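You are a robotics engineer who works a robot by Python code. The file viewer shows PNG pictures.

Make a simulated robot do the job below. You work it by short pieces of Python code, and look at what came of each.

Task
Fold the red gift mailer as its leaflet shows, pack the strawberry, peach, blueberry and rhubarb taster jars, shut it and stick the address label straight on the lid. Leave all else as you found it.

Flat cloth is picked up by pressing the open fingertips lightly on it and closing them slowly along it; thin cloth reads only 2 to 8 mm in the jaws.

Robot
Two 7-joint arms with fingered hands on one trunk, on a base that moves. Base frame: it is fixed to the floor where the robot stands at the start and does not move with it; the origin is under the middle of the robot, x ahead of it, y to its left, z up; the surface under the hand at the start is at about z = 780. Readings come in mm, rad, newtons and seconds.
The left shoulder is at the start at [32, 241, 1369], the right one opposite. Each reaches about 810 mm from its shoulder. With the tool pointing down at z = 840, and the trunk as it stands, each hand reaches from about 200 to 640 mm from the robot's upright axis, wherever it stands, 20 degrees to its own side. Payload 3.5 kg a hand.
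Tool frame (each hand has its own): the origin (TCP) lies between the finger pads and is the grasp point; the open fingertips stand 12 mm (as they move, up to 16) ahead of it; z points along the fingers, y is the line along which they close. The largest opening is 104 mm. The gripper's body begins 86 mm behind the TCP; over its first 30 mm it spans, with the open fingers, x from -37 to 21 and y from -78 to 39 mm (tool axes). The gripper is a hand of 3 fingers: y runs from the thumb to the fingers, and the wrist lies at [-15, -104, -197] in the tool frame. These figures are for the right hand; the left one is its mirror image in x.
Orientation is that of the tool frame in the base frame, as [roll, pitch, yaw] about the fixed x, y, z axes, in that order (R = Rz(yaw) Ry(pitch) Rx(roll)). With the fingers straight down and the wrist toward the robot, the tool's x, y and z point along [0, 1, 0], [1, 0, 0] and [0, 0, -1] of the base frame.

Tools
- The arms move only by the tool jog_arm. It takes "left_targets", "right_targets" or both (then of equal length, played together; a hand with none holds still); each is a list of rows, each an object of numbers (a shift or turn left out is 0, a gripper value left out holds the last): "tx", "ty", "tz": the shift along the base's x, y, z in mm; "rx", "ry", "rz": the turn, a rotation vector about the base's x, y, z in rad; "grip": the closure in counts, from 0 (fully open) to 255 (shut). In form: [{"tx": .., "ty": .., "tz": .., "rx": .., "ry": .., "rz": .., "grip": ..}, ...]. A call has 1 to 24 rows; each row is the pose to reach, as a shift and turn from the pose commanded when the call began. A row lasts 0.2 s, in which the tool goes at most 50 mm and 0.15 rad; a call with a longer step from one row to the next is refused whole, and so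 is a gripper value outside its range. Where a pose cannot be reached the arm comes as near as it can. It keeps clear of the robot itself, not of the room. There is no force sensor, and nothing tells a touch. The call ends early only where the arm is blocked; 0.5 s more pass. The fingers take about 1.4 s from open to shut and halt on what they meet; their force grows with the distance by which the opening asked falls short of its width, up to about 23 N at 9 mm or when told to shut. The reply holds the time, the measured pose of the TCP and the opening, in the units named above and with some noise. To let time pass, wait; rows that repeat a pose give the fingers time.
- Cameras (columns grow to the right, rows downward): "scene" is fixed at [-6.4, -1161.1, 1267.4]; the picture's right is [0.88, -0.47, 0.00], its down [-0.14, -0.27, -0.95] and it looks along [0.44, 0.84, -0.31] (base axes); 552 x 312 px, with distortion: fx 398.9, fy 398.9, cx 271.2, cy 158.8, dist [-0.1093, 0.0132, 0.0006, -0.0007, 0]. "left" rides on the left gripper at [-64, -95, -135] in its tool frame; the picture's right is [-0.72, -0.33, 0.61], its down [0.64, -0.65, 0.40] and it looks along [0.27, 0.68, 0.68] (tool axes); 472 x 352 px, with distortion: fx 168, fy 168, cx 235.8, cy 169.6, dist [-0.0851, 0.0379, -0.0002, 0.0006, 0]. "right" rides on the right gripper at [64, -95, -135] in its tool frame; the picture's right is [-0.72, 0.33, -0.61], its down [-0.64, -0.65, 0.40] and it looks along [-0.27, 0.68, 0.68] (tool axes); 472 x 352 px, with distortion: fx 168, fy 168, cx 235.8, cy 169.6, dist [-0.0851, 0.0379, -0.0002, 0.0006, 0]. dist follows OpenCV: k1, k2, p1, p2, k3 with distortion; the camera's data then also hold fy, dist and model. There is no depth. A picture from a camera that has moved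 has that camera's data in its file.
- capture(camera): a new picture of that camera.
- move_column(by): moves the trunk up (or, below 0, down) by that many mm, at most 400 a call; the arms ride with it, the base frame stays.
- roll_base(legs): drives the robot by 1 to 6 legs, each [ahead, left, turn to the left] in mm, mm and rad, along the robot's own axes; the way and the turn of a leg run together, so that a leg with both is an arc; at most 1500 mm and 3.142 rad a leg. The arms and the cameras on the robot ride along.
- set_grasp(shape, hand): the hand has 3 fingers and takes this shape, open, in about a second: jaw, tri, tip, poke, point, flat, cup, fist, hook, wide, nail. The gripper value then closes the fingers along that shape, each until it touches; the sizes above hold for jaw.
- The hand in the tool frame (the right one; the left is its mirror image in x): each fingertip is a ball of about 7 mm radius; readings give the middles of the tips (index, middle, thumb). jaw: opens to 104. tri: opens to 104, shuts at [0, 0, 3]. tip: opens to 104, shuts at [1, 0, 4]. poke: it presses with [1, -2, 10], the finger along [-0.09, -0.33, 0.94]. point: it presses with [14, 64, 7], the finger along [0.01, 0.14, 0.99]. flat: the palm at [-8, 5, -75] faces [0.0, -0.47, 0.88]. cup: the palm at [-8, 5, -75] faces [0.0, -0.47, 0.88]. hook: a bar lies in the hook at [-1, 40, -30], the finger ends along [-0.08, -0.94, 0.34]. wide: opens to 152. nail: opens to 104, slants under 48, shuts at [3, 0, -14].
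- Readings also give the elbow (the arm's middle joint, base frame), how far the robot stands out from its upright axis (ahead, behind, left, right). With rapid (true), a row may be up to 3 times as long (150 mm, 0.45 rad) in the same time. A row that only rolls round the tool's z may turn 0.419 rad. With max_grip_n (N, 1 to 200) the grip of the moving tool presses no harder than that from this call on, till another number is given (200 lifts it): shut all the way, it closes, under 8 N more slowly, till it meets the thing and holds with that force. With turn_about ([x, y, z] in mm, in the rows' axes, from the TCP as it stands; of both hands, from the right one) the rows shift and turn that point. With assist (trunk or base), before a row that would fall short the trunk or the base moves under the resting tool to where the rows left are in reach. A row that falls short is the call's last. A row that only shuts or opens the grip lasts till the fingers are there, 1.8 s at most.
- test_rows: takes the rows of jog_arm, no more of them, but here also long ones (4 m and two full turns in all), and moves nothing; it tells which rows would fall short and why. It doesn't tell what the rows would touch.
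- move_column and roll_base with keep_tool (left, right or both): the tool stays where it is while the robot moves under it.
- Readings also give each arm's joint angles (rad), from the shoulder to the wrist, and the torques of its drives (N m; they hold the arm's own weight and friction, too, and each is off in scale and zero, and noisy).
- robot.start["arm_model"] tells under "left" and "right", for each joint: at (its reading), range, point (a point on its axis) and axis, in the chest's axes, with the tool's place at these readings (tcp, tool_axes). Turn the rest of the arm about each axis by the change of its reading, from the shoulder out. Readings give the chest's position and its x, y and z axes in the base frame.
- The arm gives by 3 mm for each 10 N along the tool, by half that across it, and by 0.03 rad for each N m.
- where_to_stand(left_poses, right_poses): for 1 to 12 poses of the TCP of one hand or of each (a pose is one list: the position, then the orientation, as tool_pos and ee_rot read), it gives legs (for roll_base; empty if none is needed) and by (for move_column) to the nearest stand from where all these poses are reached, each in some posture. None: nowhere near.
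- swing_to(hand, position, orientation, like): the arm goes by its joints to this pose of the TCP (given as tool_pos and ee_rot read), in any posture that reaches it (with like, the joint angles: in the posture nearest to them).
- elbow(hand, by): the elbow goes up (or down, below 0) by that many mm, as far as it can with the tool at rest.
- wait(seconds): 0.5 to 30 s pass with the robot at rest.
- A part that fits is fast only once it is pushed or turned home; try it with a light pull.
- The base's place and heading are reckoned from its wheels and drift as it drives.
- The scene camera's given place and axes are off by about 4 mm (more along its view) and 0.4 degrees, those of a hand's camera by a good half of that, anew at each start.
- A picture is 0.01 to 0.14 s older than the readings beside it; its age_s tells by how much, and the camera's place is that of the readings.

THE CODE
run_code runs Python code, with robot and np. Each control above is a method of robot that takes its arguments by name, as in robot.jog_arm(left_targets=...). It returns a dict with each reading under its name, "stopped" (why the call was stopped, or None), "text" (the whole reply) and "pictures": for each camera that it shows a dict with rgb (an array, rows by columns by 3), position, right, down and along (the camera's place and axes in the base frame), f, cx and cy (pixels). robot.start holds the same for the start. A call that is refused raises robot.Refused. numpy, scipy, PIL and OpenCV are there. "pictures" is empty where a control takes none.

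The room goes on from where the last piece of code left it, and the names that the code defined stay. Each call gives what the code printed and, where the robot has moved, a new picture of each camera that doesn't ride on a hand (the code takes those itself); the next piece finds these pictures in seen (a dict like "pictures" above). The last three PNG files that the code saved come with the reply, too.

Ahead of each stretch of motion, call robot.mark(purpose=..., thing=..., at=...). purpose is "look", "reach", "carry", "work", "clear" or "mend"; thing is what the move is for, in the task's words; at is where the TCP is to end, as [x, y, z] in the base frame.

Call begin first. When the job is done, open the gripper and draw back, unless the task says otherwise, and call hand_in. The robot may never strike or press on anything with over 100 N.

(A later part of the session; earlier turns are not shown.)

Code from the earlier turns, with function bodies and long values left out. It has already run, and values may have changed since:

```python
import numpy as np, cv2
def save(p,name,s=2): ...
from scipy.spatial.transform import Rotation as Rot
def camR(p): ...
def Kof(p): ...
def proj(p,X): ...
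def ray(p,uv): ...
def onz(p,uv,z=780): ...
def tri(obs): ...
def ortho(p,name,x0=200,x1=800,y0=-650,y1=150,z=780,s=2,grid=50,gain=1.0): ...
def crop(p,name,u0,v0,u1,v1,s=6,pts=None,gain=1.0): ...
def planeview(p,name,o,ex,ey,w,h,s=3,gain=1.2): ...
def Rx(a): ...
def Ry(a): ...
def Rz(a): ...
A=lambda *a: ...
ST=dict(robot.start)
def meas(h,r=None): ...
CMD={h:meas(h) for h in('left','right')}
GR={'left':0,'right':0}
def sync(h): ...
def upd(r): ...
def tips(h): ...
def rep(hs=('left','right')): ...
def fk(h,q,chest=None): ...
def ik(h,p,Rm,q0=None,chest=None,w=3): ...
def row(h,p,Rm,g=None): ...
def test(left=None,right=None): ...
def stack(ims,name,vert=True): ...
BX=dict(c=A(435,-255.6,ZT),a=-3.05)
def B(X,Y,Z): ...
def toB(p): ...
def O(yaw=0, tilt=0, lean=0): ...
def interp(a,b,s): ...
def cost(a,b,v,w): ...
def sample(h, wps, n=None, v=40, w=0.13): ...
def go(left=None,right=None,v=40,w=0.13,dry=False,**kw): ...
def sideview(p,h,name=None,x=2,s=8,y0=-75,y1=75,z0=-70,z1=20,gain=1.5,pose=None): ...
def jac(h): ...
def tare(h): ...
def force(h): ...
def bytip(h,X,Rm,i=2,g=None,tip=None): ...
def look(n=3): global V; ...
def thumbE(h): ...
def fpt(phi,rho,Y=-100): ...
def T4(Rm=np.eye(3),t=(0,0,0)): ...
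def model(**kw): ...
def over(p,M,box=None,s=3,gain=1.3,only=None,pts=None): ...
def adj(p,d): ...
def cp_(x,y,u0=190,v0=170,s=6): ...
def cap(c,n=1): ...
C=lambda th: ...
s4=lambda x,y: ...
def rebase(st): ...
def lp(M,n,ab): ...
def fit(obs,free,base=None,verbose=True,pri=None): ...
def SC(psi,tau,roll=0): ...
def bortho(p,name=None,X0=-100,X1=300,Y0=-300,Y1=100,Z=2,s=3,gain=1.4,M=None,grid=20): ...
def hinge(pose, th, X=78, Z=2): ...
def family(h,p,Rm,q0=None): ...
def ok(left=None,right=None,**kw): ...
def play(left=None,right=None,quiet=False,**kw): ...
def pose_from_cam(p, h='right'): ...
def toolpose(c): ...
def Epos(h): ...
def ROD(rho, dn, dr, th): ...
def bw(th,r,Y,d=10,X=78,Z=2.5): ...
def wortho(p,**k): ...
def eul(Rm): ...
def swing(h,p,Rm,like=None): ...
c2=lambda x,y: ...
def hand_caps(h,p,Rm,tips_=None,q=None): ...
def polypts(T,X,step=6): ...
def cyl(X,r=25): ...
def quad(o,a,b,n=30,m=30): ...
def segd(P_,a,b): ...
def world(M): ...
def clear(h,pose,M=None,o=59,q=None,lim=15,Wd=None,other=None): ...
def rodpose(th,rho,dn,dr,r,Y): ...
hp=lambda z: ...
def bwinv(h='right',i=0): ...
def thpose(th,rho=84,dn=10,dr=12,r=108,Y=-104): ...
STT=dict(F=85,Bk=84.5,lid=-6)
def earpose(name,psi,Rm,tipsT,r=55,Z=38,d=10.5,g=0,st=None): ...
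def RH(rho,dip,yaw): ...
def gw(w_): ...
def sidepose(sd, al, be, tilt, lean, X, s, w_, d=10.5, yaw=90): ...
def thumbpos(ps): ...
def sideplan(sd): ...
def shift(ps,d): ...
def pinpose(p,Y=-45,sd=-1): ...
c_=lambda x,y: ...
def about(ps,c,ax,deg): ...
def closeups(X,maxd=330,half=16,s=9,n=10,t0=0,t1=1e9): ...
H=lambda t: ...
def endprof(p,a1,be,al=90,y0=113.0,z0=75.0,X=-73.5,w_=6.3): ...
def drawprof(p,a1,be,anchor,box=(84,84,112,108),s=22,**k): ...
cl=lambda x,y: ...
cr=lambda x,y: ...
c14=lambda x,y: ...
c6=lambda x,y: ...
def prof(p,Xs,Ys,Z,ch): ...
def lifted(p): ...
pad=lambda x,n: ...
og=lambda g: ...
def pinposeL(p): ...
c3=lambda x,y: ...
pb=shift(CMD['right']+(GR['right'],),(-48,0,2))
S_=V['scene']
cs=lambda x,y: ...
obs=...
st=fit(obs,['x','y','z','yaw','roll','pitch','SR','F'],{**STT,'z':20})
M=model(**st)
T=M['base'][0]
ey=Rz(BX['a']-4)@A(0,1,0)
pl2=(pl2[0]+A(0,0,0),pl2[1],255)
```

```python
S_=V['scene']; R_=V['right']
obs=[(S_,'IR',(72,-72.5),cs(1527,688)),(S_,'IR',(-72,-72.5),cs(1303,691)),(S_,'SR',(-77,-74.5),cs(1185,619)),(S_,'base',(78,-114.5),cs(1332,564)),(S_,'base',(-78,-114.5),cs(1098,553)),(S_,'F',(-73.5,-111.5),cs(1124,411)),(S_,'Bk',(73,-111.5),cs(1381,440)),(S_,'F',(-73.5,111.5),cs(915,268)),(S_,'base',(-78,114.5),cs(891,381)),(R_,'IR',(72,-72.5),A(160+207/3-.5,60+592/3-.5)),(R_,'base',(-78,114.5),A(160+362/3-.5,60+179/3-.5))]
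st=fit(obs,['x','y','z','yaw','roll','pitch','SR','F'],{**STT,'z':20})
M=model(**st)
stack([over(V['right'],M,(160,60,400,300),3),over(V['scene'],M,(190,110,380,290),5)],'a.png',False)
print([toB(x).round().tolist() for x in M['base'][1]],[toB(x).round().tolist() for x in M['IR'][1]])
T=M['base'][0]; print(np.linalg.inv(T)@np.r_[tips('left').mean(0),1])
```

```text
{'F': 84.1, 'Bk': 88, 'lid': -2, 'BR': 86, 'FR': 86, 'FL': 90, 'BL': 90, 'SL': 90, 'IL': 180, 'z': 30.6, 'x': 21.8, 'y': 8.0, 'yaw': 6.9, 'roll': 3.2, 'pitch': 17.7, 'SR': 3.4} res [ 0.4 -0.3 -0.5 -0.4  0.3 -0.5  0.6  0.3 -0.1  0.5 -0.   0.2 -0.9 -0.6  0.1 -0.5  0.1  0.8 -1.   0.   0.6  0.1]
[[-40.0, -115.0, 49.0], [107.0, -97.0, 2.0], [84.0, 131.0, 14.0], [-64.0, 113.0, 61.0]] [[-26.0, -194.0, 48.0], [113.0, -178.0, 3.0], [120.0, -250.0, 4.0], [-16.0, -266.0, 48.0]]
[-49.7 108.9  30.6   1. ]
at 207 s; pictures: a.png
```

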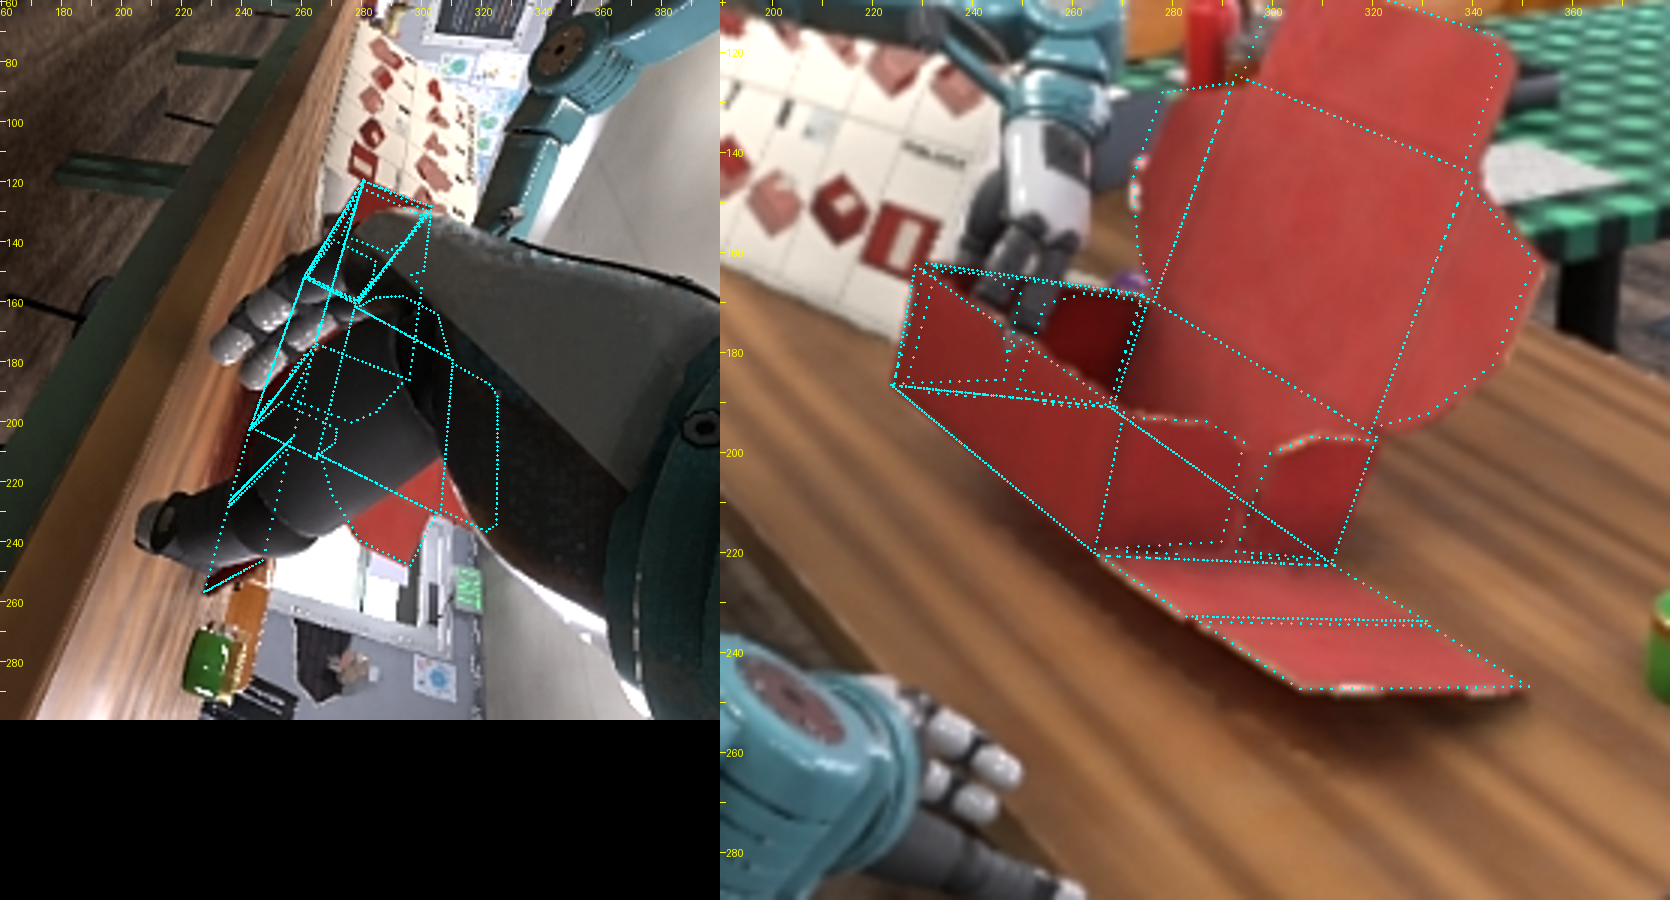

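```python
Mnow=M
rebase(dict(x=15.8,y=7.3,yaw=6.9))
K,PS=sideplan(-1)
ent=shift(PS[0],(0,4,-2)); ent2=shift(ent,(-3,0,-4))
wr=[shift(ent2,(-45,0,1)),ent2]
print([clear('right',x,Mnow,o=37,lim=12) for x in wr],ok(right=wr))
dn=(B(-50,111.3,35),O(-90-2,0,8),255); print(np.degrees(Rot.from_matrix(CMD['left'][1]@dn[1].T).as_rotvec()), toB(CMD['left'][0]))
```

```text
{'c': array([ 441.2, -257.6,  780. ]), 'a': 5.700000000000001}
[{'idxtip/table': 6, 'thumbtip/table': 7}, {'mid/IR': -2, 'midtip/IR': 3, 'midprox/IR': 4, 'idxtip/table': 5, 'thumbtip/table': 6}] True
[-0.2 42.  -4.8] [-29.1 108.3  83.6]
at 207 s; pictures: scene
```

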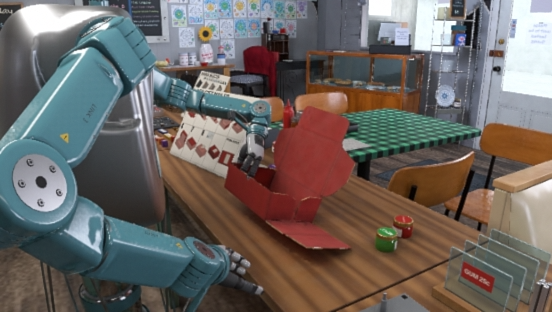

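```python
ent2=shift(ent,(-8,0,-5)); wr=[shift(ent2,(-40,0,1)),ent2]
print([clear('right',x,Mnow,o=37,lim=12) for x in wr])
dn=(B(-50,110,35),O(-92,0,-8),255); c0=CMD['left']
mid=interp(c0,dn,.5); mid=(mid[0]+A(-2,0,1),mid[1],255)
assert ok(right=wr) and ok(left=[mid,dn])
robot.mark(purpose='reach',thing='right side wall of the red gift mailer',at=ent2[0].tolist())
rows=sample('right',wr,v=30); play(right=[(a,b,GR['right']) for a,b,_ in rows],quiet=True)
robot.mark(purpose='carry',thing='red gift mailer (set it down)',at=dn[0].tolist())
tare('left')
go(left=[mid,dn],v=10,w=.07); rep(['right'])
look()
Ml=model(**{**STT,'SR':25,'IR':8})
stack([over(V['left'],Ml,(110,40,330,290),4),over(V['scene'],Ml,(190,110,380,290),5)],'a.png',False)
```

```text
[{'idxtip/table': 5, 'thumbtip/table': 6}, {'mid/IR': 2, 'idxtip/table': 4, 'thumbtip/table': 5, 'midtip/IR': 6, 'midprox/IR': 9}]
t 210.1 stopped None
left [ 384.1 -154.5  815.8] err [ 3.6 -1.4  0.8] [-0.1  0.   0.2] w 2.8 q [0.83, 0.72, -1.21, 1.72, -1.68, 0.99, 2.43] tq [7.34, 2.23, 3.36, 2.29, 0.14, 0.06, -0.08] elb [240.7, 160.7, 1064.3]
   tips [[374.7, -161.2, 812.8], [394.1, -160.6, 810.9], [381.2, -142.2, 812.6]]
t 210.1 stopped None
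right [ 405.6 -543.6  795.5] err [0.2 2.1 0.3] [-0.  -0.2  0.2] w 61.1 q [-0.08, 1.1, -0.55, 1.77, -0.68, 0.35, 0.28] tq [4.31, 7.56, 4.34, 3.25, 0.42, 0.22, 0.16] elb [65.1, -760.0, 1083.8]
   tips [[401.0, -506.3, 790.7], [411.3, -506.4, 803.0], [412.0, -581.6, 792.1]]
at 210 s; pictures: scene, a.png
```

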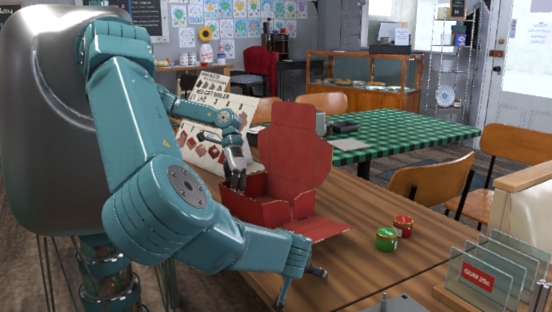

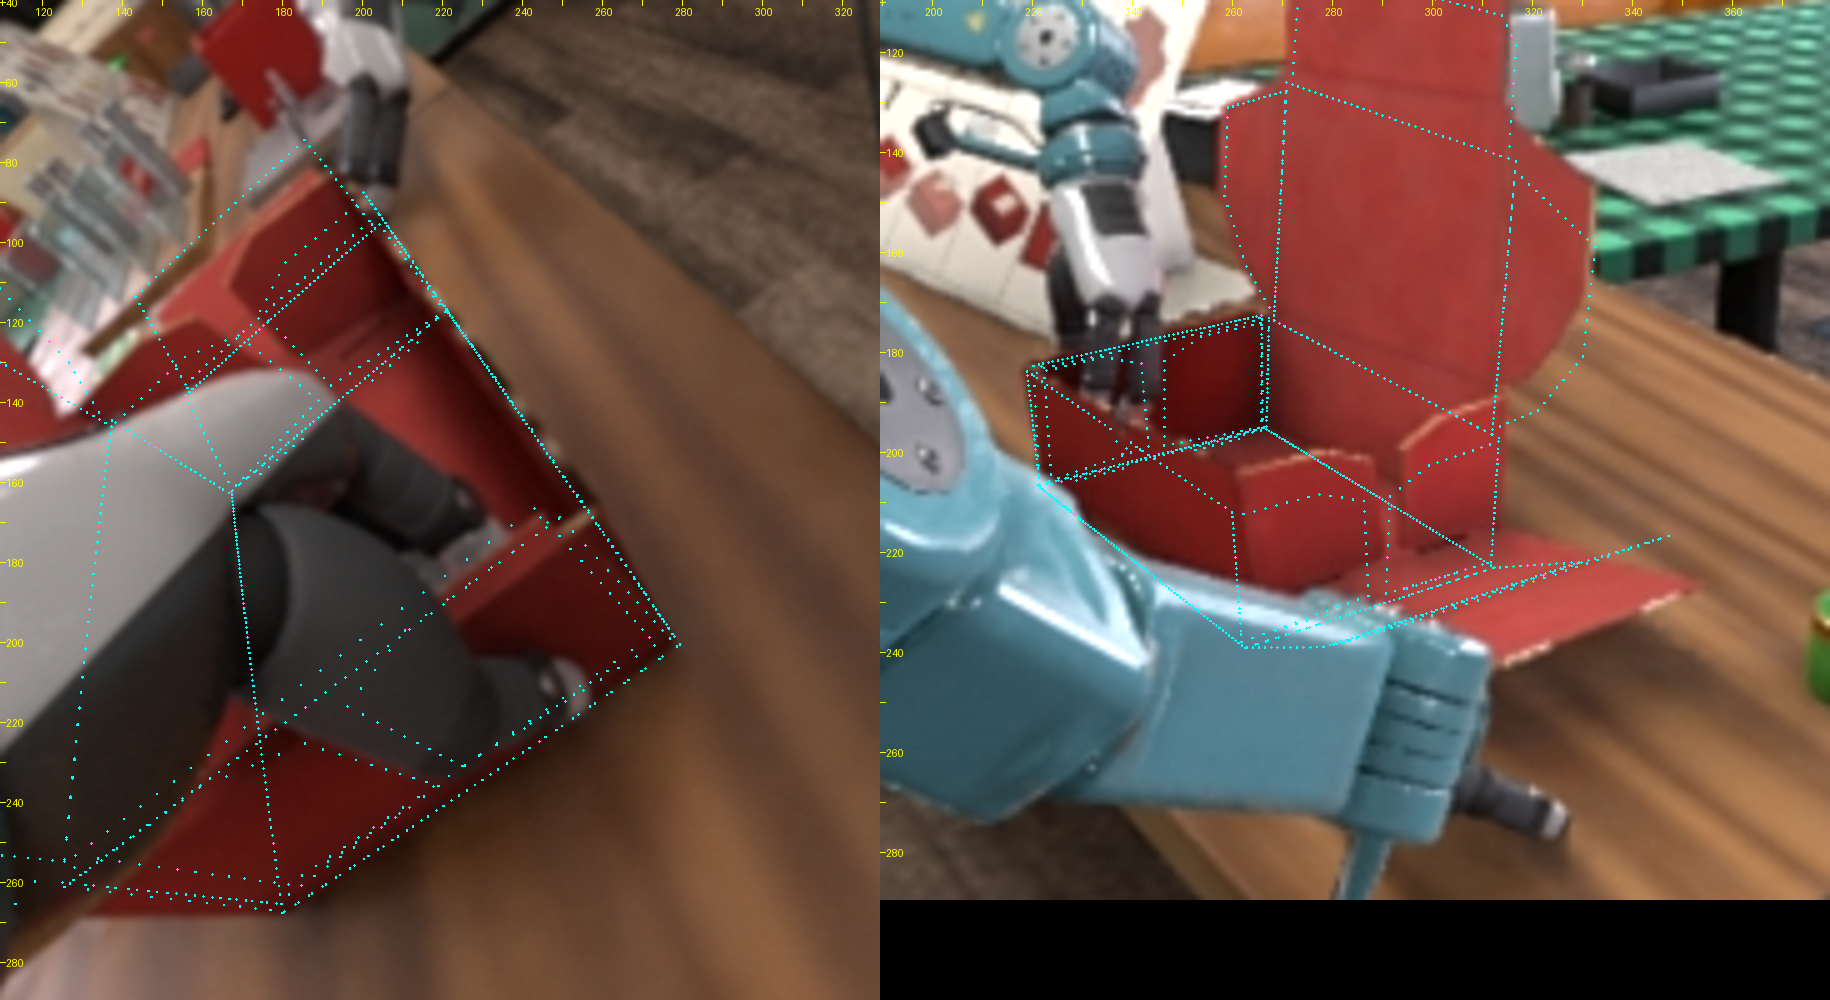

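```python
S_=V['scene']; R_=V['right']; L_=V['left']
cs=lambda x,y:A(190+(x-880)/5-.5,110+y/5-.5); cl=lambda x,y:A(110+x/4-.5,40+y/4-.5)
obs=[(S_,'IR',(72,-72.5),cs(1700,584)),(S_,'base',(78,-114.5),cs(1497,530)),(S_,'F',(-73.5,-111.5),cs(1238,470)),(S_,'Bk',(73,-111.5),cs(1504,396)),(S_,'F',(-73.5,111.5),cs(1026,372)),(S_,'base',(-78,114.5),cs(1039,485)),(L_,'SL',(-77,0,-1.5),cl(679,646)),(L_,'SL',(77,0,-1.5),cl(283,915)),(L_,'F',(-73.5,111.5),cl(600,513)),(L_,'F',(-73.5,-111.5),cl(325,172))]
st=fit(obs,['x','y','z','yaw','roll','pitch','SR','F'],{**STT,'z':10,'SR':8,'IR':3})
M=model(**st)
stack([over(V['right'],M,(160,60,400,300),4),over(V['scene'],M,(190,110,380,290),5)],'a.png',False)
print([toB(x).round().tolist() for x in M['base'][1]],[toB(x).round().tolist() for x in M['IR'][1]],[toB(t).round() for t in tips('right')])
print(clear('right',meas('right'),M,o=37,lim=12))
```

```text
{'F': 86.9, 'Bk': 88, 'lid': -2, 'BR': 86, 'FR': 86, 'FL': 90, 'BL': 90, 'SL': 90, 'IL': 180, 'z': 9.2, 'SR': 4.9, 'IR': 3, 'x': 2.9, 'y': -0.3, 'yaw': 1.6, 'roll': -5.4, 'pitch': -0.9} res [ 0.2 -0.   0.9 -0.6 -0.5  0.3 -1.7 -0.4 -0.5  0.4  0.3  1.3 -0.3  0.   1.1  1.3 -1.5 -0.4  1.1 -0.7]
[[-72.0, -116.0, 20.0], [84.0, -112.0, 22.0], [78.0, 116.0, 1.0], [-78.0, 111.0, -2.0]] [[-66.0, -196.0, 34.0], [81.0, -192.0, 37.0], [82.0, -262.0, 53.0], [-62.0, -266.0, 51.0]] [array([ -65., -243.,   11.]), array([ -54., -245.,   23.]), array([ -61., -319.,   12.])]
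{'mid/IR': -1, 'midtip/IR': 2, 'idxtip/table': 4, 'thumbtip/table': 5, 'midprox/IR': 11}
at 210 s; pictures: a.png
```

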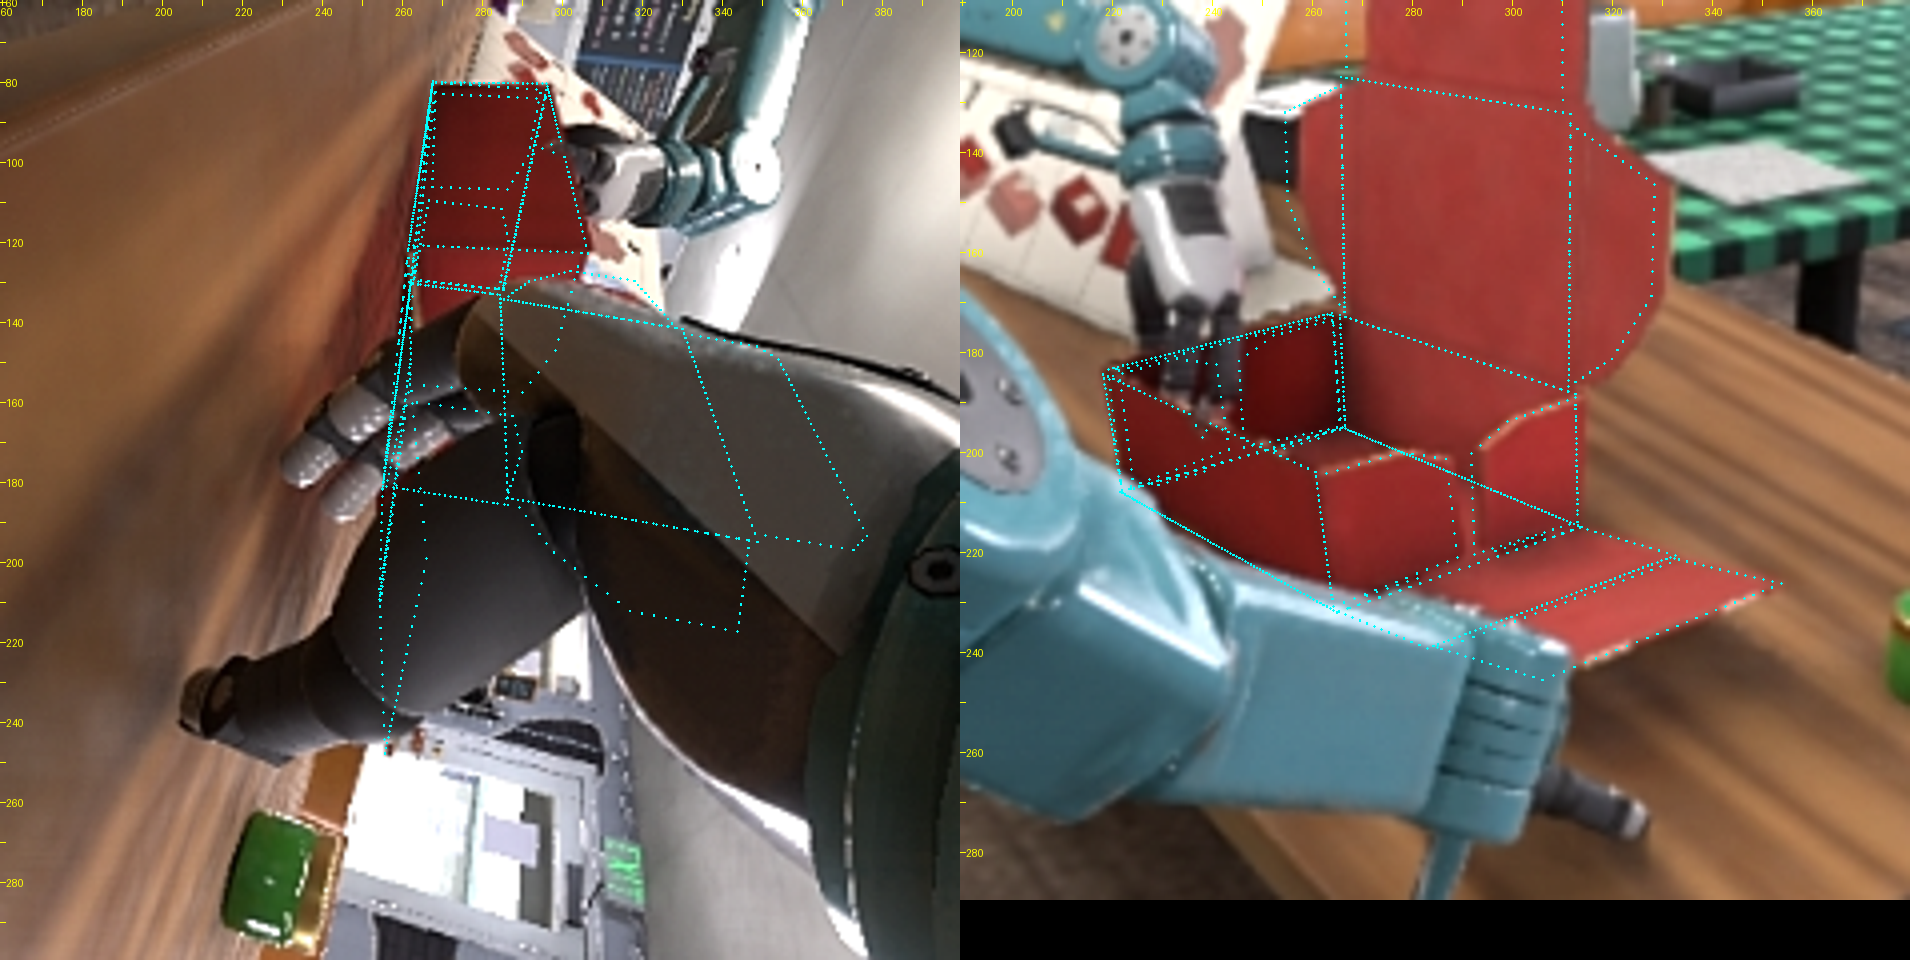

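```python
rebase(dict(x=2.9,y=-0.5,yaw=1.6))
Rp_=O(-90,-5,0); hold_=(B(-38,102,7),Rp_,0)
print(clear('left',(B(-38,102,12),Rp_),model(**STT),o=59,lim=12))
c0=CMD['left']; up_=(B(-38,102,27),Rp_,0)
rows=[interp(c0,up_,s)+(255*(1-s),) for s in np.linspace(0,1,8)[1:]]+[(B(-38,102,z),Rp_,0) for z in(21,14,7)]
assert ok(left=[up_,hold_])
robot.mark(purpose='work',thing='floor of the red gift mailer (hold it down)',at=hold_[0].tolist())
tare('left'); play(left=rows); print(force('left'),[toB(t).round(1) for t in tips('left')]); rep(['right'])
look()
Ml=model(**{**STT,'SR':20,'IR':8})
stack([over(V['left'],Ml,(110,20,330,270),4),over(V['scene'],Ml,(190,110,380,290),5)],'a.png',False)
```

```text
{'c': array([ 444.1, -257.8,  780. ]), 'a': 7.300000000000001}
{'idxtip/base': -5, 'midtip/base': -5, 'midtip/table': -4, 'idxtip/table': -3, 'thumbbase/SL': 3, 'thumbbase/PL': 3, 'mid/base': 5, 'thumbbase/FL': 7, 'thumbtip/table': 8, 'idx/base': 8, 'thumbbase/IL': 9, 'mid/table': 9, 'idx/table': 12}
t 212.6 stopped None
left [ 397.3 -162.7  796.6] err [ 3.8 -1.2  9.6] [-1.6 -0.9  0.1] w 90.0 q [0.83, 0.69, -1.28, 1.77, -1.97, 0.89, 2.62] tq [2.85, 0.47, -0.06, -0.15, -0.36, 0.28, -0.08] elb [240.4, 153.2, 1057.9]
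   tips [[399.4, -221.8, 789.8], [413.0, -207.9, 791.0], [389.4, -103.5, 797.9]]
[-2.4  6.6 16.6] [array([-39.8,  41.4,   9.8]), array([-24.6,  53.5,  11. ]), array([-34.6, 160. ,  17.9])]
t 212.6 stopped None
right [ 405.  -543.1  795.7] err [-0.4  2.6  0.5] [ 0.1 -0.3  0.1] w 61.1 q [-0.08, 1.1, -0.55, 1.77, -0.68, 0.35, 0.28] tq [3.72, 7.86, 4.0, 3.34, 0.43, 0.19, 0.12] elb [60.4, -757.1, 1086.3]
   tips [[400.4, -505.8, 791.0], [410.5, -504.9, 802.4], [411.4, -581.1, 792.2]]
at 214 s; pictures: scene, a.png
```

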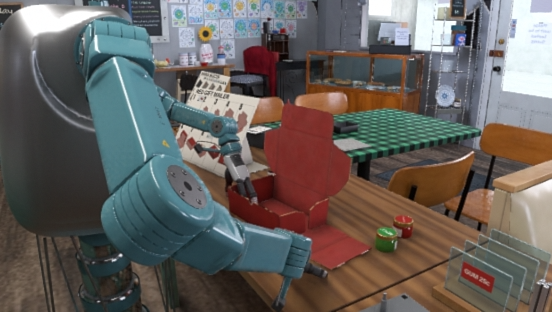

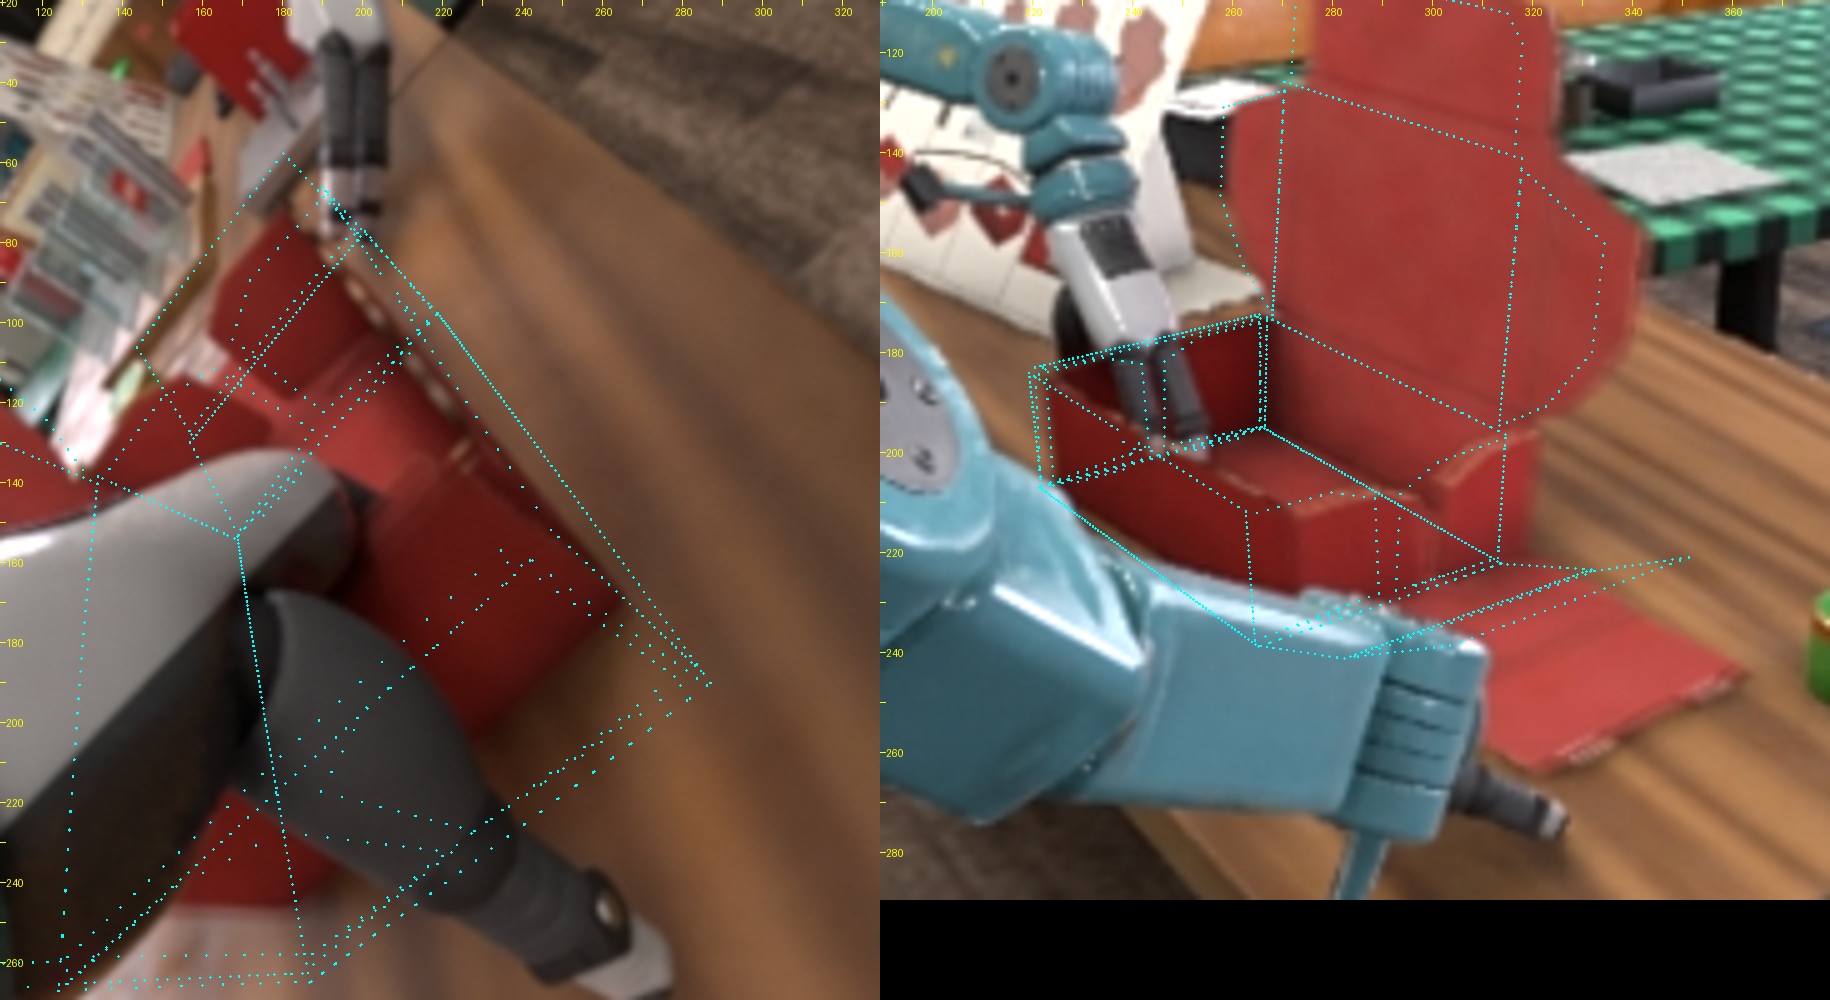

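```python
S_=V['scene']; R_=V['right']; L_=V['left']
cs=lambda x,y:A(190+(x-880)/5-.5,110+y/5-.5); cl=lambda x,y:A(110+x/4-.5,20+y/4-.5)
obs=[(S_,'IR',(72,-72.5),cs(1748,673)),(S_,'IR',(-72,-72.5),cs(1542,771)),(S_,'base',(78,-114.5),cs(1532,560)),(S_,'F',(-73.5,-111.5),cs(1296,514)),(S_,'Bk',(73,-111.5),cs(1540,429)),(S_,'F',(-73.5,111.5),cs(1052,381)),(L_,'SL',(-77,0,-1.5),cl(621,597)),(L_,'F',(-73.5,111.5),cl(468,447)),(L_,'F',(-73.5,-111.5),cl(283,212))]
st=fit(obs,['x','y','yaw','F'],{**STT})
M=model(**st)
stack([over(V['left'],M,(110,20,330,270),4),over(V['scene'],M,(190,110,380,290),5)],'a.png',False)
print([x.round().tolist() for x in M['base'][1]],[x.round().tolist() for x in M['IR'][1]])
print(robot.start['arm_model']['left'].keys() if hasattr(robot.start['arm_model']['left'],'keys') else '')
print([j['range'] for j in robot.start['arm_model']['left']['joints']] if 'joints' in robot.start['arm_model']['left'] else robot.start['arm_model']['left'])
```

```text
{'F': 88.2, 'Bk': 88, 'lid': -2, 'BR': 86, 'FR': 86, 'FL': 90, 'BL': 90, 'SL': 90, 'IL': 180, 'x': 9.0, 'y': -23.9, 'yaw': 3.7} res [ 4.   2.3  2.6  4.5  3.1  1.6  3.2  1.8  2.4  1.9  1.6  1.2  6.4  3.7  1.8  1.4  0.1 -1.9]
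[[401.0, -408.0, 781.0], [554.0, -378.0, 781.0], [511.0, -153.0, 781.0], [358.0, -183.0, 781.0]] [[421.0, -486.0, 781.0], [565.0, -458.0, 781.0], [578.0, -530.0, 781.0], [436.0, -557.0, 781.0]]
dict_keys(['at', 'range', 'point', 'axis', 'slides', 'tcp', 'tool_axes'])
{'at': [0.08762, 0.28449, -0.23283, 2.49565, 0.10193, -1.85127, 0.38118], 'range': [[-1.15192, 2.96706], [-0.40143, 2.56563], [-2.56563, 2.56563], [0.03491, 2.51327], [-2.86234, 2.86234], [-2.00713, 2.00713], [-3.00197, 3.00197]], 'point': [[20.0, 173.5, 0.0], [20.0, 240.5, 0.0], [27.6, 265.9, -86.5], [73.3, 318.8, -287.8], [143.5, 286.7, -234.7], [241.9, 219.1, -87.8], [276.4, 219.1, -130.6]], 'axis': [[0.0, -1.0, 0.0], [0.9962, 0.0, 0.0874], [-0.0839, -0.2807, 0.9561], [-0.206, -0.9339, -0.2922], [-0.5199, 0.3574, -0.7758], [-0.2893, -0.9282, -0.2338], [-0.6284, 0.0, 0.7779]], 'slides': [False, False, False, False, False, False, False], 'tcp': [352.9, 204.0, -281.5], 'tool_axes': [[0.0, 1.0, 0.0], [0.9994, 0.0, 0.0338], [0.0338, 0.0, -0.9994]]}
at 214 s; pictures: a.png
```

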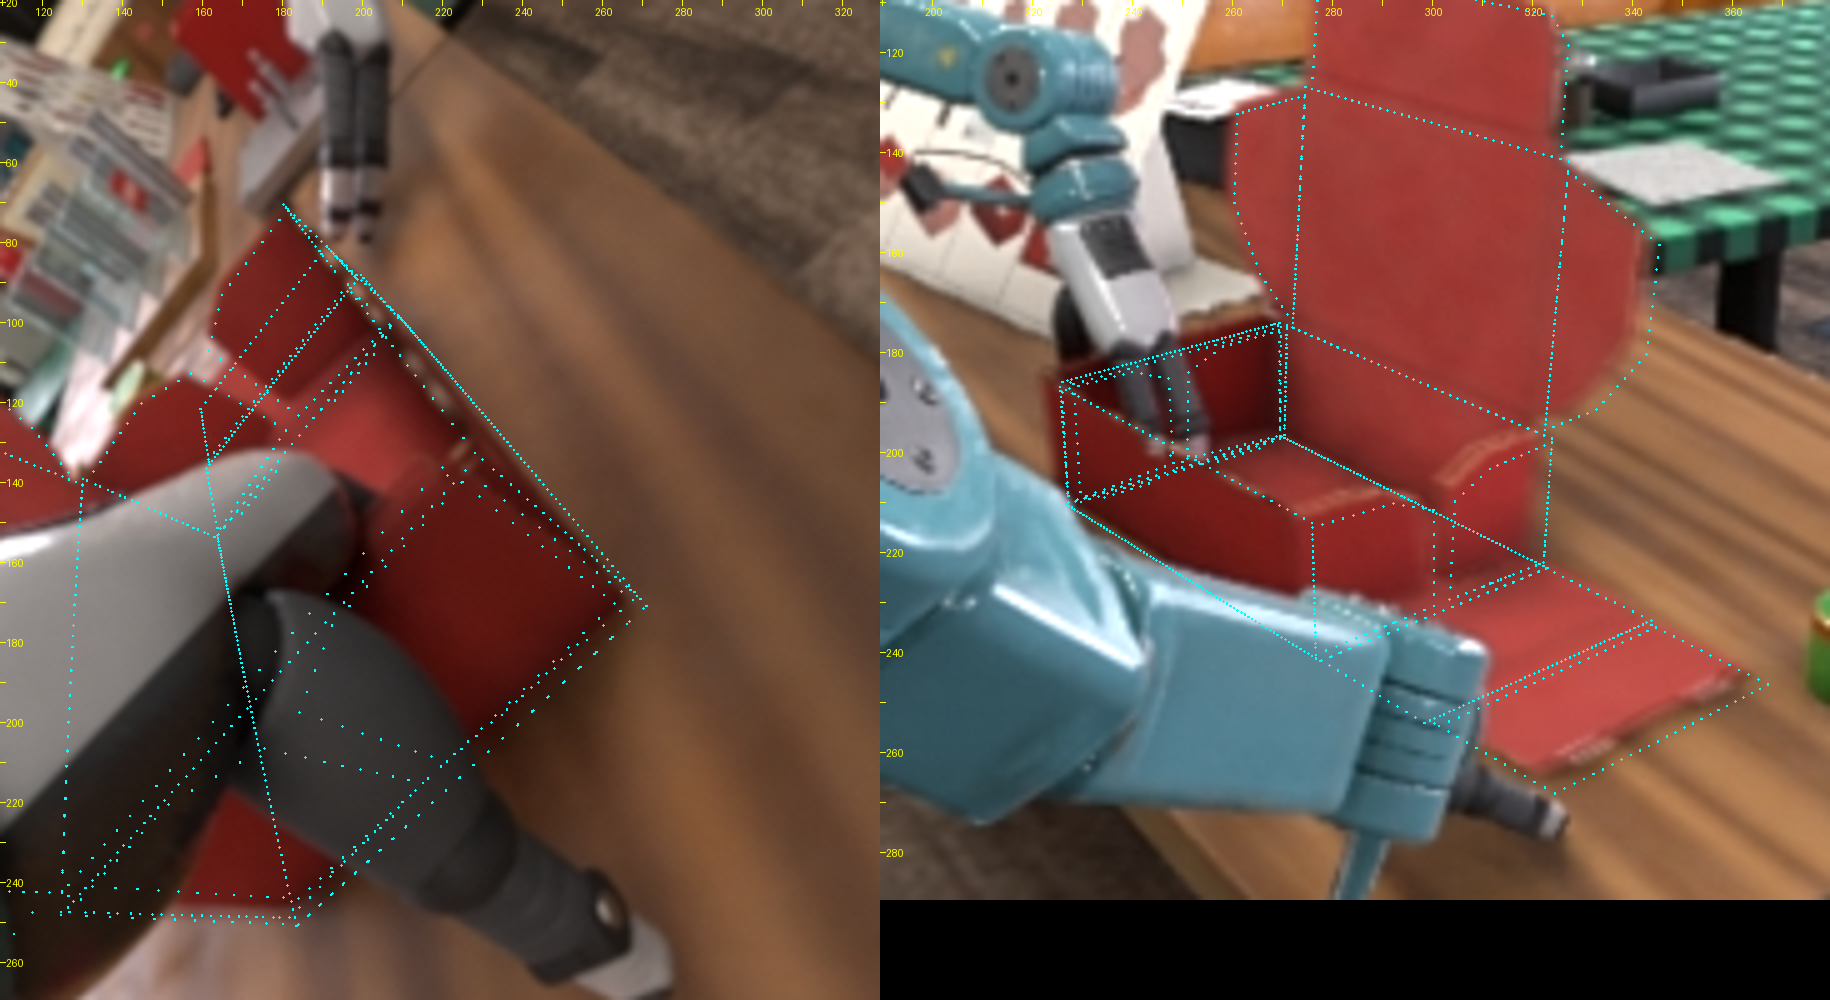

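```python
look()
stack([over(V['left'],M,(110,20,330,270),4),over(V['scene'],M,(200,150,420,290),5)],'a.png',False)
print(V['left'].keys())
```

```text
dict_keys(['position', 'right', 'down', 'along', 'f', 'cx', 'cy', 'fy', 'dist', 'model', 'age_s', 'rgb'])
at 217 s; pictures: a.png
```

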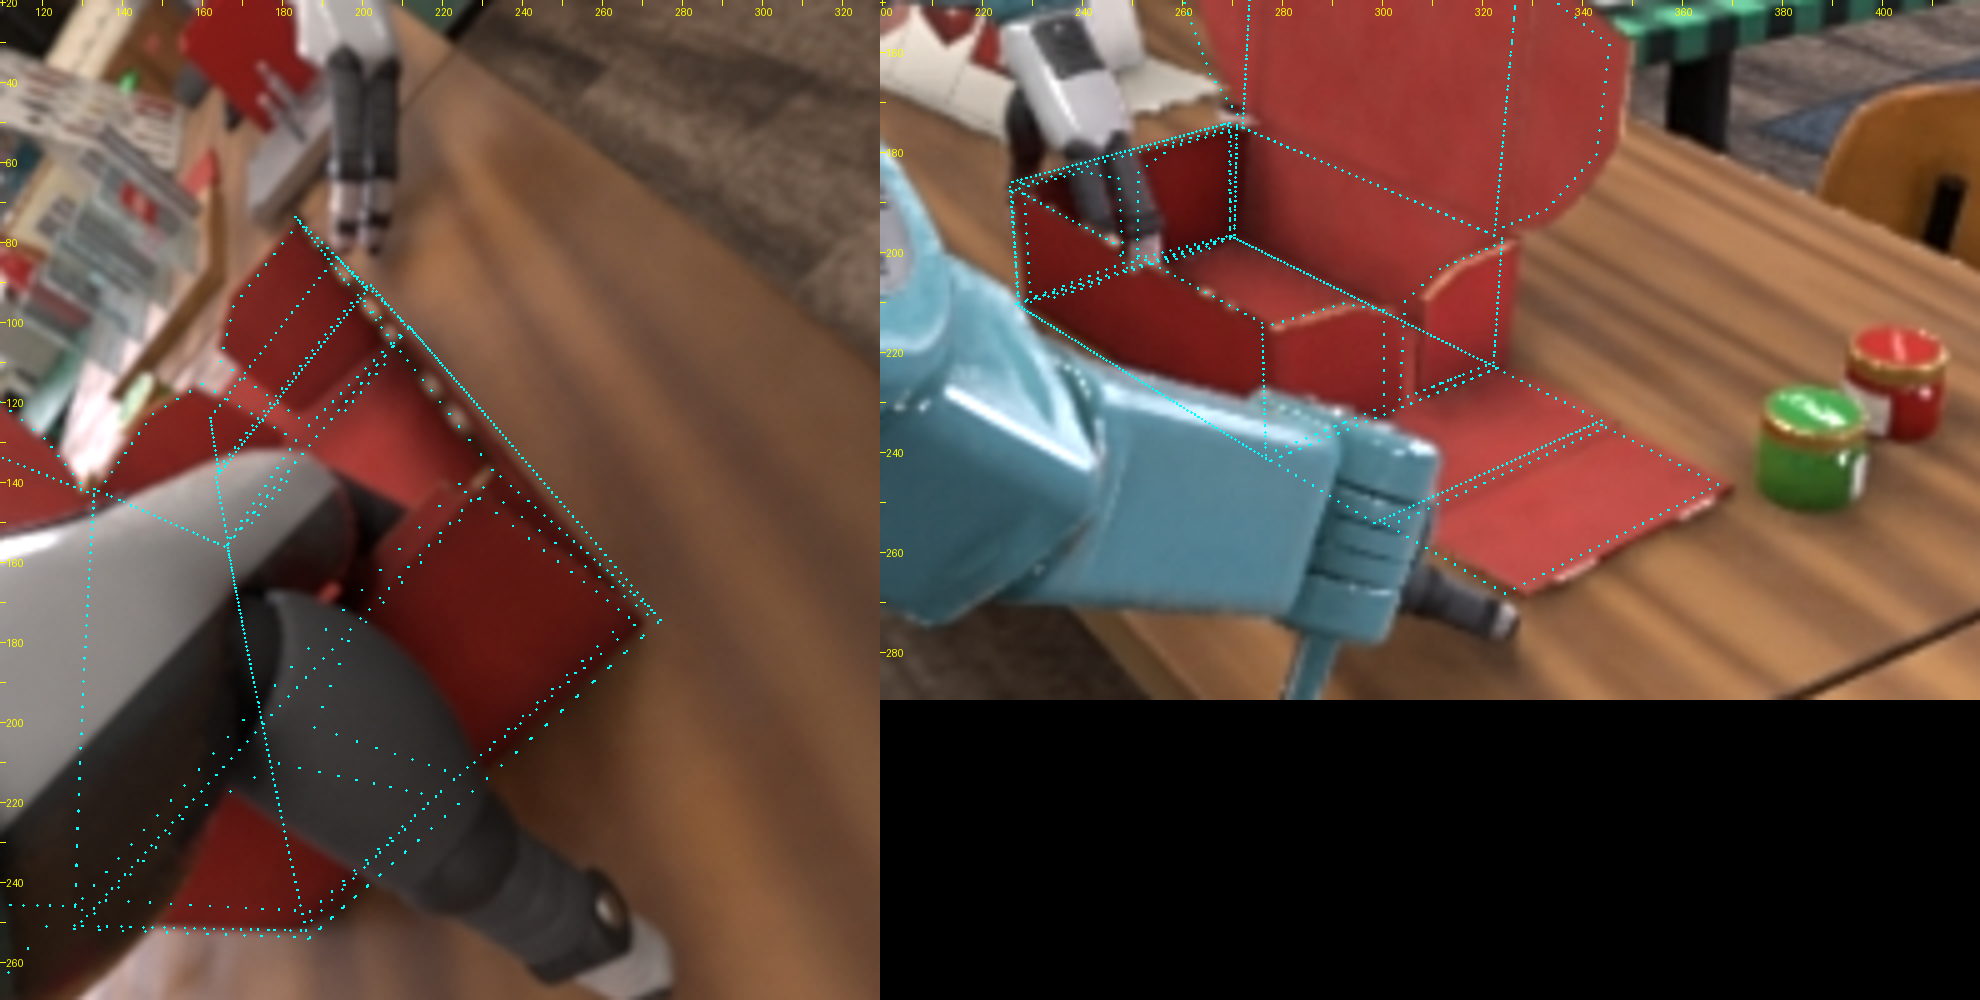

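```python
S_=V['scene']; R_=V['right']; L_=V['left']
cs=lambda x,y:A(200+(x-880)/5-.5,150+y/5-.5)
obs=[(S_,'IR',(72,-72.5),cs(1735,487)),(S_,'IR',(-72,-72.5),cs(1522,594)),(S_,'base',(78,-114.5),cs(1508,367)),(S_,'F',(-73.5,-111.5),cs(1274,328)),(S_,'Bk',(73,-111.5),cs(1519,240)),(S_,'F',(-73.5,111.5),cs(1012,191)),(S_,'base',(-78,114.5),cs(1023,307)),(L_,'SL',(-77,0,-1.5),cl(652,619)),(L_,'F',(-73.5,111.5),cl(493,470)),(L_,'F',(-73.5,-111.5),cl(297,222))]
st=fit(obs,['x','y','yaw','F'],{**STT}); rebase(st)
print([x.round().tolist() for x in model(**STT)['IR'][1]])
pinL=(B(-79.8,40,46)+A(-22,20,0),O(0,6,-15))
q,e,_=ik('left',pinL[0]+A(0,0,55),pinL[1],q0=np.array([0.17,0.46,-0.96,2.21,0.14,-1.3,-0.3])); print(q.round(2),e, fk('left',q)[2].round())
q0=np.array(ST['left_joint angles']); print(q0)
for yw in (-90,-70,-50,-30,-10):
    q0,e,_=ik('left',B(-60,80,130)+A(-22,20,0),O(yw,0,0),q0=q0); print(yw,q0.round(2),round(e,1))
```

```text
{'F': 86.7, 'Bk': 88, 'lid': -2, 'BR': 86, 'FR': 86, 'FL': 90, 'BL': 90, 'SL': 90, 'IL': 180, 'x': 12.2, 'y': -26.1, 'yaw': 4.3} res [-1.3 -1.  -0.5 -0.4 -0.5 -0.  -0.7 -0.8 -1.8 -0.5  0.3 -0.5 -0.2 -0.4 -0.7  1.  -1.6 -2.  -1.5 -0.6]
{'c': array([ 459.5, -282.2,  780. ]), 'a': 11.600000000000001}
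[[427.0, -488.0, 781.0], [571.0, -459.0, 781.0], [584.0, -530.0, 781.0], [443.0, -559.0, 781.0]]
[-0.2 -0.1 -0.7  2.3 -0.6 -1.3  0.7] 0.08069915800014008 [[  65.  -83. 1238.]
 [  65.  -16. 1238.]
 [  38.  -25. 1152.]
 [  -4.  -67.  947.]
 [  72. -119.  966.]
 [ 217. -199. 1056.]
 [ 256. -203. 1017.]]
[ 0.8  0.7 -1.3  1.8 -2.   0.9  2.6]
-90 [ 0.8  0.7 -1.1  2.1 -2.1  1.2  3. ] 0.1
-70 [ 0.3  0.3 -0.5  2.3 -2.5  1.6  3. ] 0.1
-50 [ 0.1  0.1 -0.4  2.3 -2.8  1.7  3. ] 23.1
-30 [-0.  -0.  -0.2  2.4 -2.8  1.6  3. ] 85.1
-10 [-0.2 -0.2  0.   2.5 -2.8  1.4  3. ] 140.9
at 217 s; pictures: none, as the robot has not moved
```

```python
BXs=dict(c=BX['c'].copy(),a=BX['a'])
BX['c']=BX['c']+A(-22,20,0)
M0=model(**STT); Wd=world(M0)
def simswing(h,qa,qb,o=25,other=None,n=16,show=False):
    worst={}; T=[]
    for s in np.linspace(0,1,n):
        q=qa+(qb-qa)*s; f=fk(h,q); T.append(toB(f[0]).round().tolist())
        for k,v in clear(h,(f[0],f[1]),None,o=o,q=q,lim=50,Wd=Wd,other=other).items(): worst[k]=min(v,worst.get(k,99))
    if show: print(T)
    return dict(sorted(worst.items(),key=lambda x:x[1])[:4])
qc=np.array(ST['left_joint angles'])
for sa,Ra in [((-45,110,120),O(-90,0,0)),((-60,125,140),O(-85,25,10)),((-80,130,140),O(-80,35,15))]:
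    qa,e,_=ik('left',B(*sa),Ra,q0=qc)
    for sb in [(-85,45,130)]:
        for like in [np.array([0.17,0.46,-0.96,2.21,-0.14,-1.3,1.15]),np.array([0.3,0.6,-1.0,2.2,0.3,-1.3,.8])]:
            qb,e2,_=ik('left',B(*sb),O(0,6,-15),q0=like)
            print(sa,qa.round(1),round(e,1),qb.round(1),round(e2,1),simswing('left',qa,qb,show=True))
```

```text
[[-45.0, 110.0, 120.0], [-75.0, 58.0, 142.0], [-99.0, 14.0, 175.0], [-114.0, -20.0, 214.0], [-119.0, -44.0, 255.0], [-114.0, -59.0, 293.0], [-98.0, -64.0, 324.0], [-76.0, -63.0, 343.0], [-50.0, -55.0, 349.0], [-25.0, -44.0, 341.0], [-6.0, -31.0, 319.0], [4.0, -16.0, 287.0], [2.0, -1.0, 247.0], [-14.0, 14.0, 204.0], [-44.0, 29.0, 164.0], [-85.0, 45.0, 130.0]]
(-45, 110, 120) [ 0.9  0.8 -1.2  2.1 -2.   1.   2.9] 0.0 [ 0.2  0.2 -1.   2.3 -0.4 -1.7  1.2] 0.0 {'thumbtip/SL': 38, 'thumbtip/PL': 38, 'midtip/PL': 38, 'midtip/IL': 38}
[[-45.0, 110.0, 120.0], [-75.0, 58.0, 143.0], [-99.0, 15.0, 175.0], [-114.0, -19.0, 214.0], [-119.0, -43.0, 255.0], [-113.0, -58.0, 293.0], [-98.0, -64.0, 323.0], [-75.0, -62.0, 343.0], [-50.0, -55.0, 349.0], [-25.0, -45.0, 340.0], [-6.0, -31.0, 318.0], [3.0, -17.0, 286.0], [1.0, -2.0, 246.0], [-15.0, 13.0, 204.0], [-44.0, 28.0, 163.0], [-85.0, 45.0, 130.0]]
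(-45, 110, 120) [ 0.9  0.8 -1.2  2.1 -2.   1.   2.9] 0.0 [ 0.2  0.2 -1.   2.3 -0.4 -1.7  1.2] 0.1 {'thumbtip/SL': 38, 'thumbtip/PL': 38, 'midtip/PL': 38, 'midtip/IL': 38}
[[-60.0, 125.0, 140.0], [-72.0, 87.0, 171.0], [-78.0, 57.0, 206.0], [-77.0, 37.0, 242.0], [-68.0, 26.0, 273.0], [-54.0, 22.0, 298.0], [-37.0, 23.0, 314.0], [-18.0, 29.0, 320.0], [0.0, 36.0, 315.0], [13.0, 43.0, 299.0], [20.0, 49.0, 275.0], [18.0, 52.0, 245.0], [6.0, 53.0, 213.0], [-15.0, 51.0, 181.0], [-46.0, 48.0, 152.0], [-85.0, 45.0, 130.0]]
(-60, 125, 140) [ 0.5  1.1 -1.   2.3 -2.2  0.4  2.9] 0.1 [ 0.2  0.2 -1.   2.3 -0.4 -1.7  1.2] 0.0 {'midtip/tuck': 43, 'mid/tuck': 44, 'idxtip/tuck': 48, 'thumbtip/F': 48}
[[-60.0, 125.0, 140.0], [-72.0, 87.0, 172.0], [-78.0, 58.0, 207.0], [-77.0, 38.0, 242.0], [-68.0, 26.0, 274.0], [-54.0, 22.0, 299.0], [-36.0, 23.0, 315.0], [-17.0, 29.0, 320.0], [0.0, 35.0, 315.0], [14.0, 42.0, 299.0], [20.0, 48.0, 275.0], [18.0, 51.0, 245.0], [6.0, 51.0, 213.0], [-15.0, 50.0, 181.0], [-46.0, 47.0, 152.0], [-85.0, 45.0, 130.0]]
(-60, 125, 140) [ 0.5  1.1 -1.   2.3 -2.2  0.4  2.9] 0.1 [ 0.2  0.2 -1.   2.3 -0.4 -1.7  1.2] 0.1 {'midtip/tuck': 43, 'mid/tuck': 43, 'idxtip/tuck': 48, 'thumbtip/F': 48}
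[[-80.0, 130.0, 140.0], [-78.0, 104.0, 174.0], [-70.0, 87.0, 208.0], [-58.0, 79.0, 240.0], [-43.0, 77.0, 266.0], [-26.0, 81.0, 284.0], [-9.0, 88.0, 293.0], [7.0, 95.0, 292.0], [20.0, 101.0, 282.0], [27.0, 103.0, 265.0], [27.0, 101.0, 242.0], [20.0, 94.0, 216.0], [5.0, 84.0, 190.0], [-18.0, 71.0, 165.0], [-49.0, 57.0, 145.0], [-85.0, 45.0, 130.0]]
(-80, 130, 140) [-0.1  1.  -0.5  2.4 -2.3  0.2  2.7] 0.1 [ 0.2  0.2 -1.   2.3 -0.4 -1.7  1.2] 0.0 {'midtip/tuck': 38, 'idxtip/tuck': 40, 'midtip/lid': 40, 'midtip/DL': 40}
[[-80.0, 130.0, 140.0], [-78.0, 104.0, 174.0], [-70.0, 87.0, 209.0], [-58.0, 78.0, 241.0], [-43.0, 77.0, 267.0], [-26.0, 80.0, 285.0], [-9.0, 87.0, 294.0], [7.0, 94.0, 293.0], [20.0, 99.0, 283.0], [27.0, 101.0, 266.0], [27.0, 99.0, 243.0], [20.0, 92.0, 217.0], [5.0, 81.0, 191.0], [-18.0, 69.0, 166.0], [-49.0, 56.0, 145.0], [-85.0, 45.0, 130.0]]
(-80, 130, 140) [-0.1  1.  -0.5  2.4 -2.3  0.2  2.7] 0.1 [ 0.2  0.2 -1.   2.3 -0.4 -1.7  1.2] 0.1 {'midtip/tuck': 37, 'idxtip/tuck': 40, 'midtip/lid': 40, 'midtip/DL': 40}
at 217 s; pictures: none, as the robot has not moved
```

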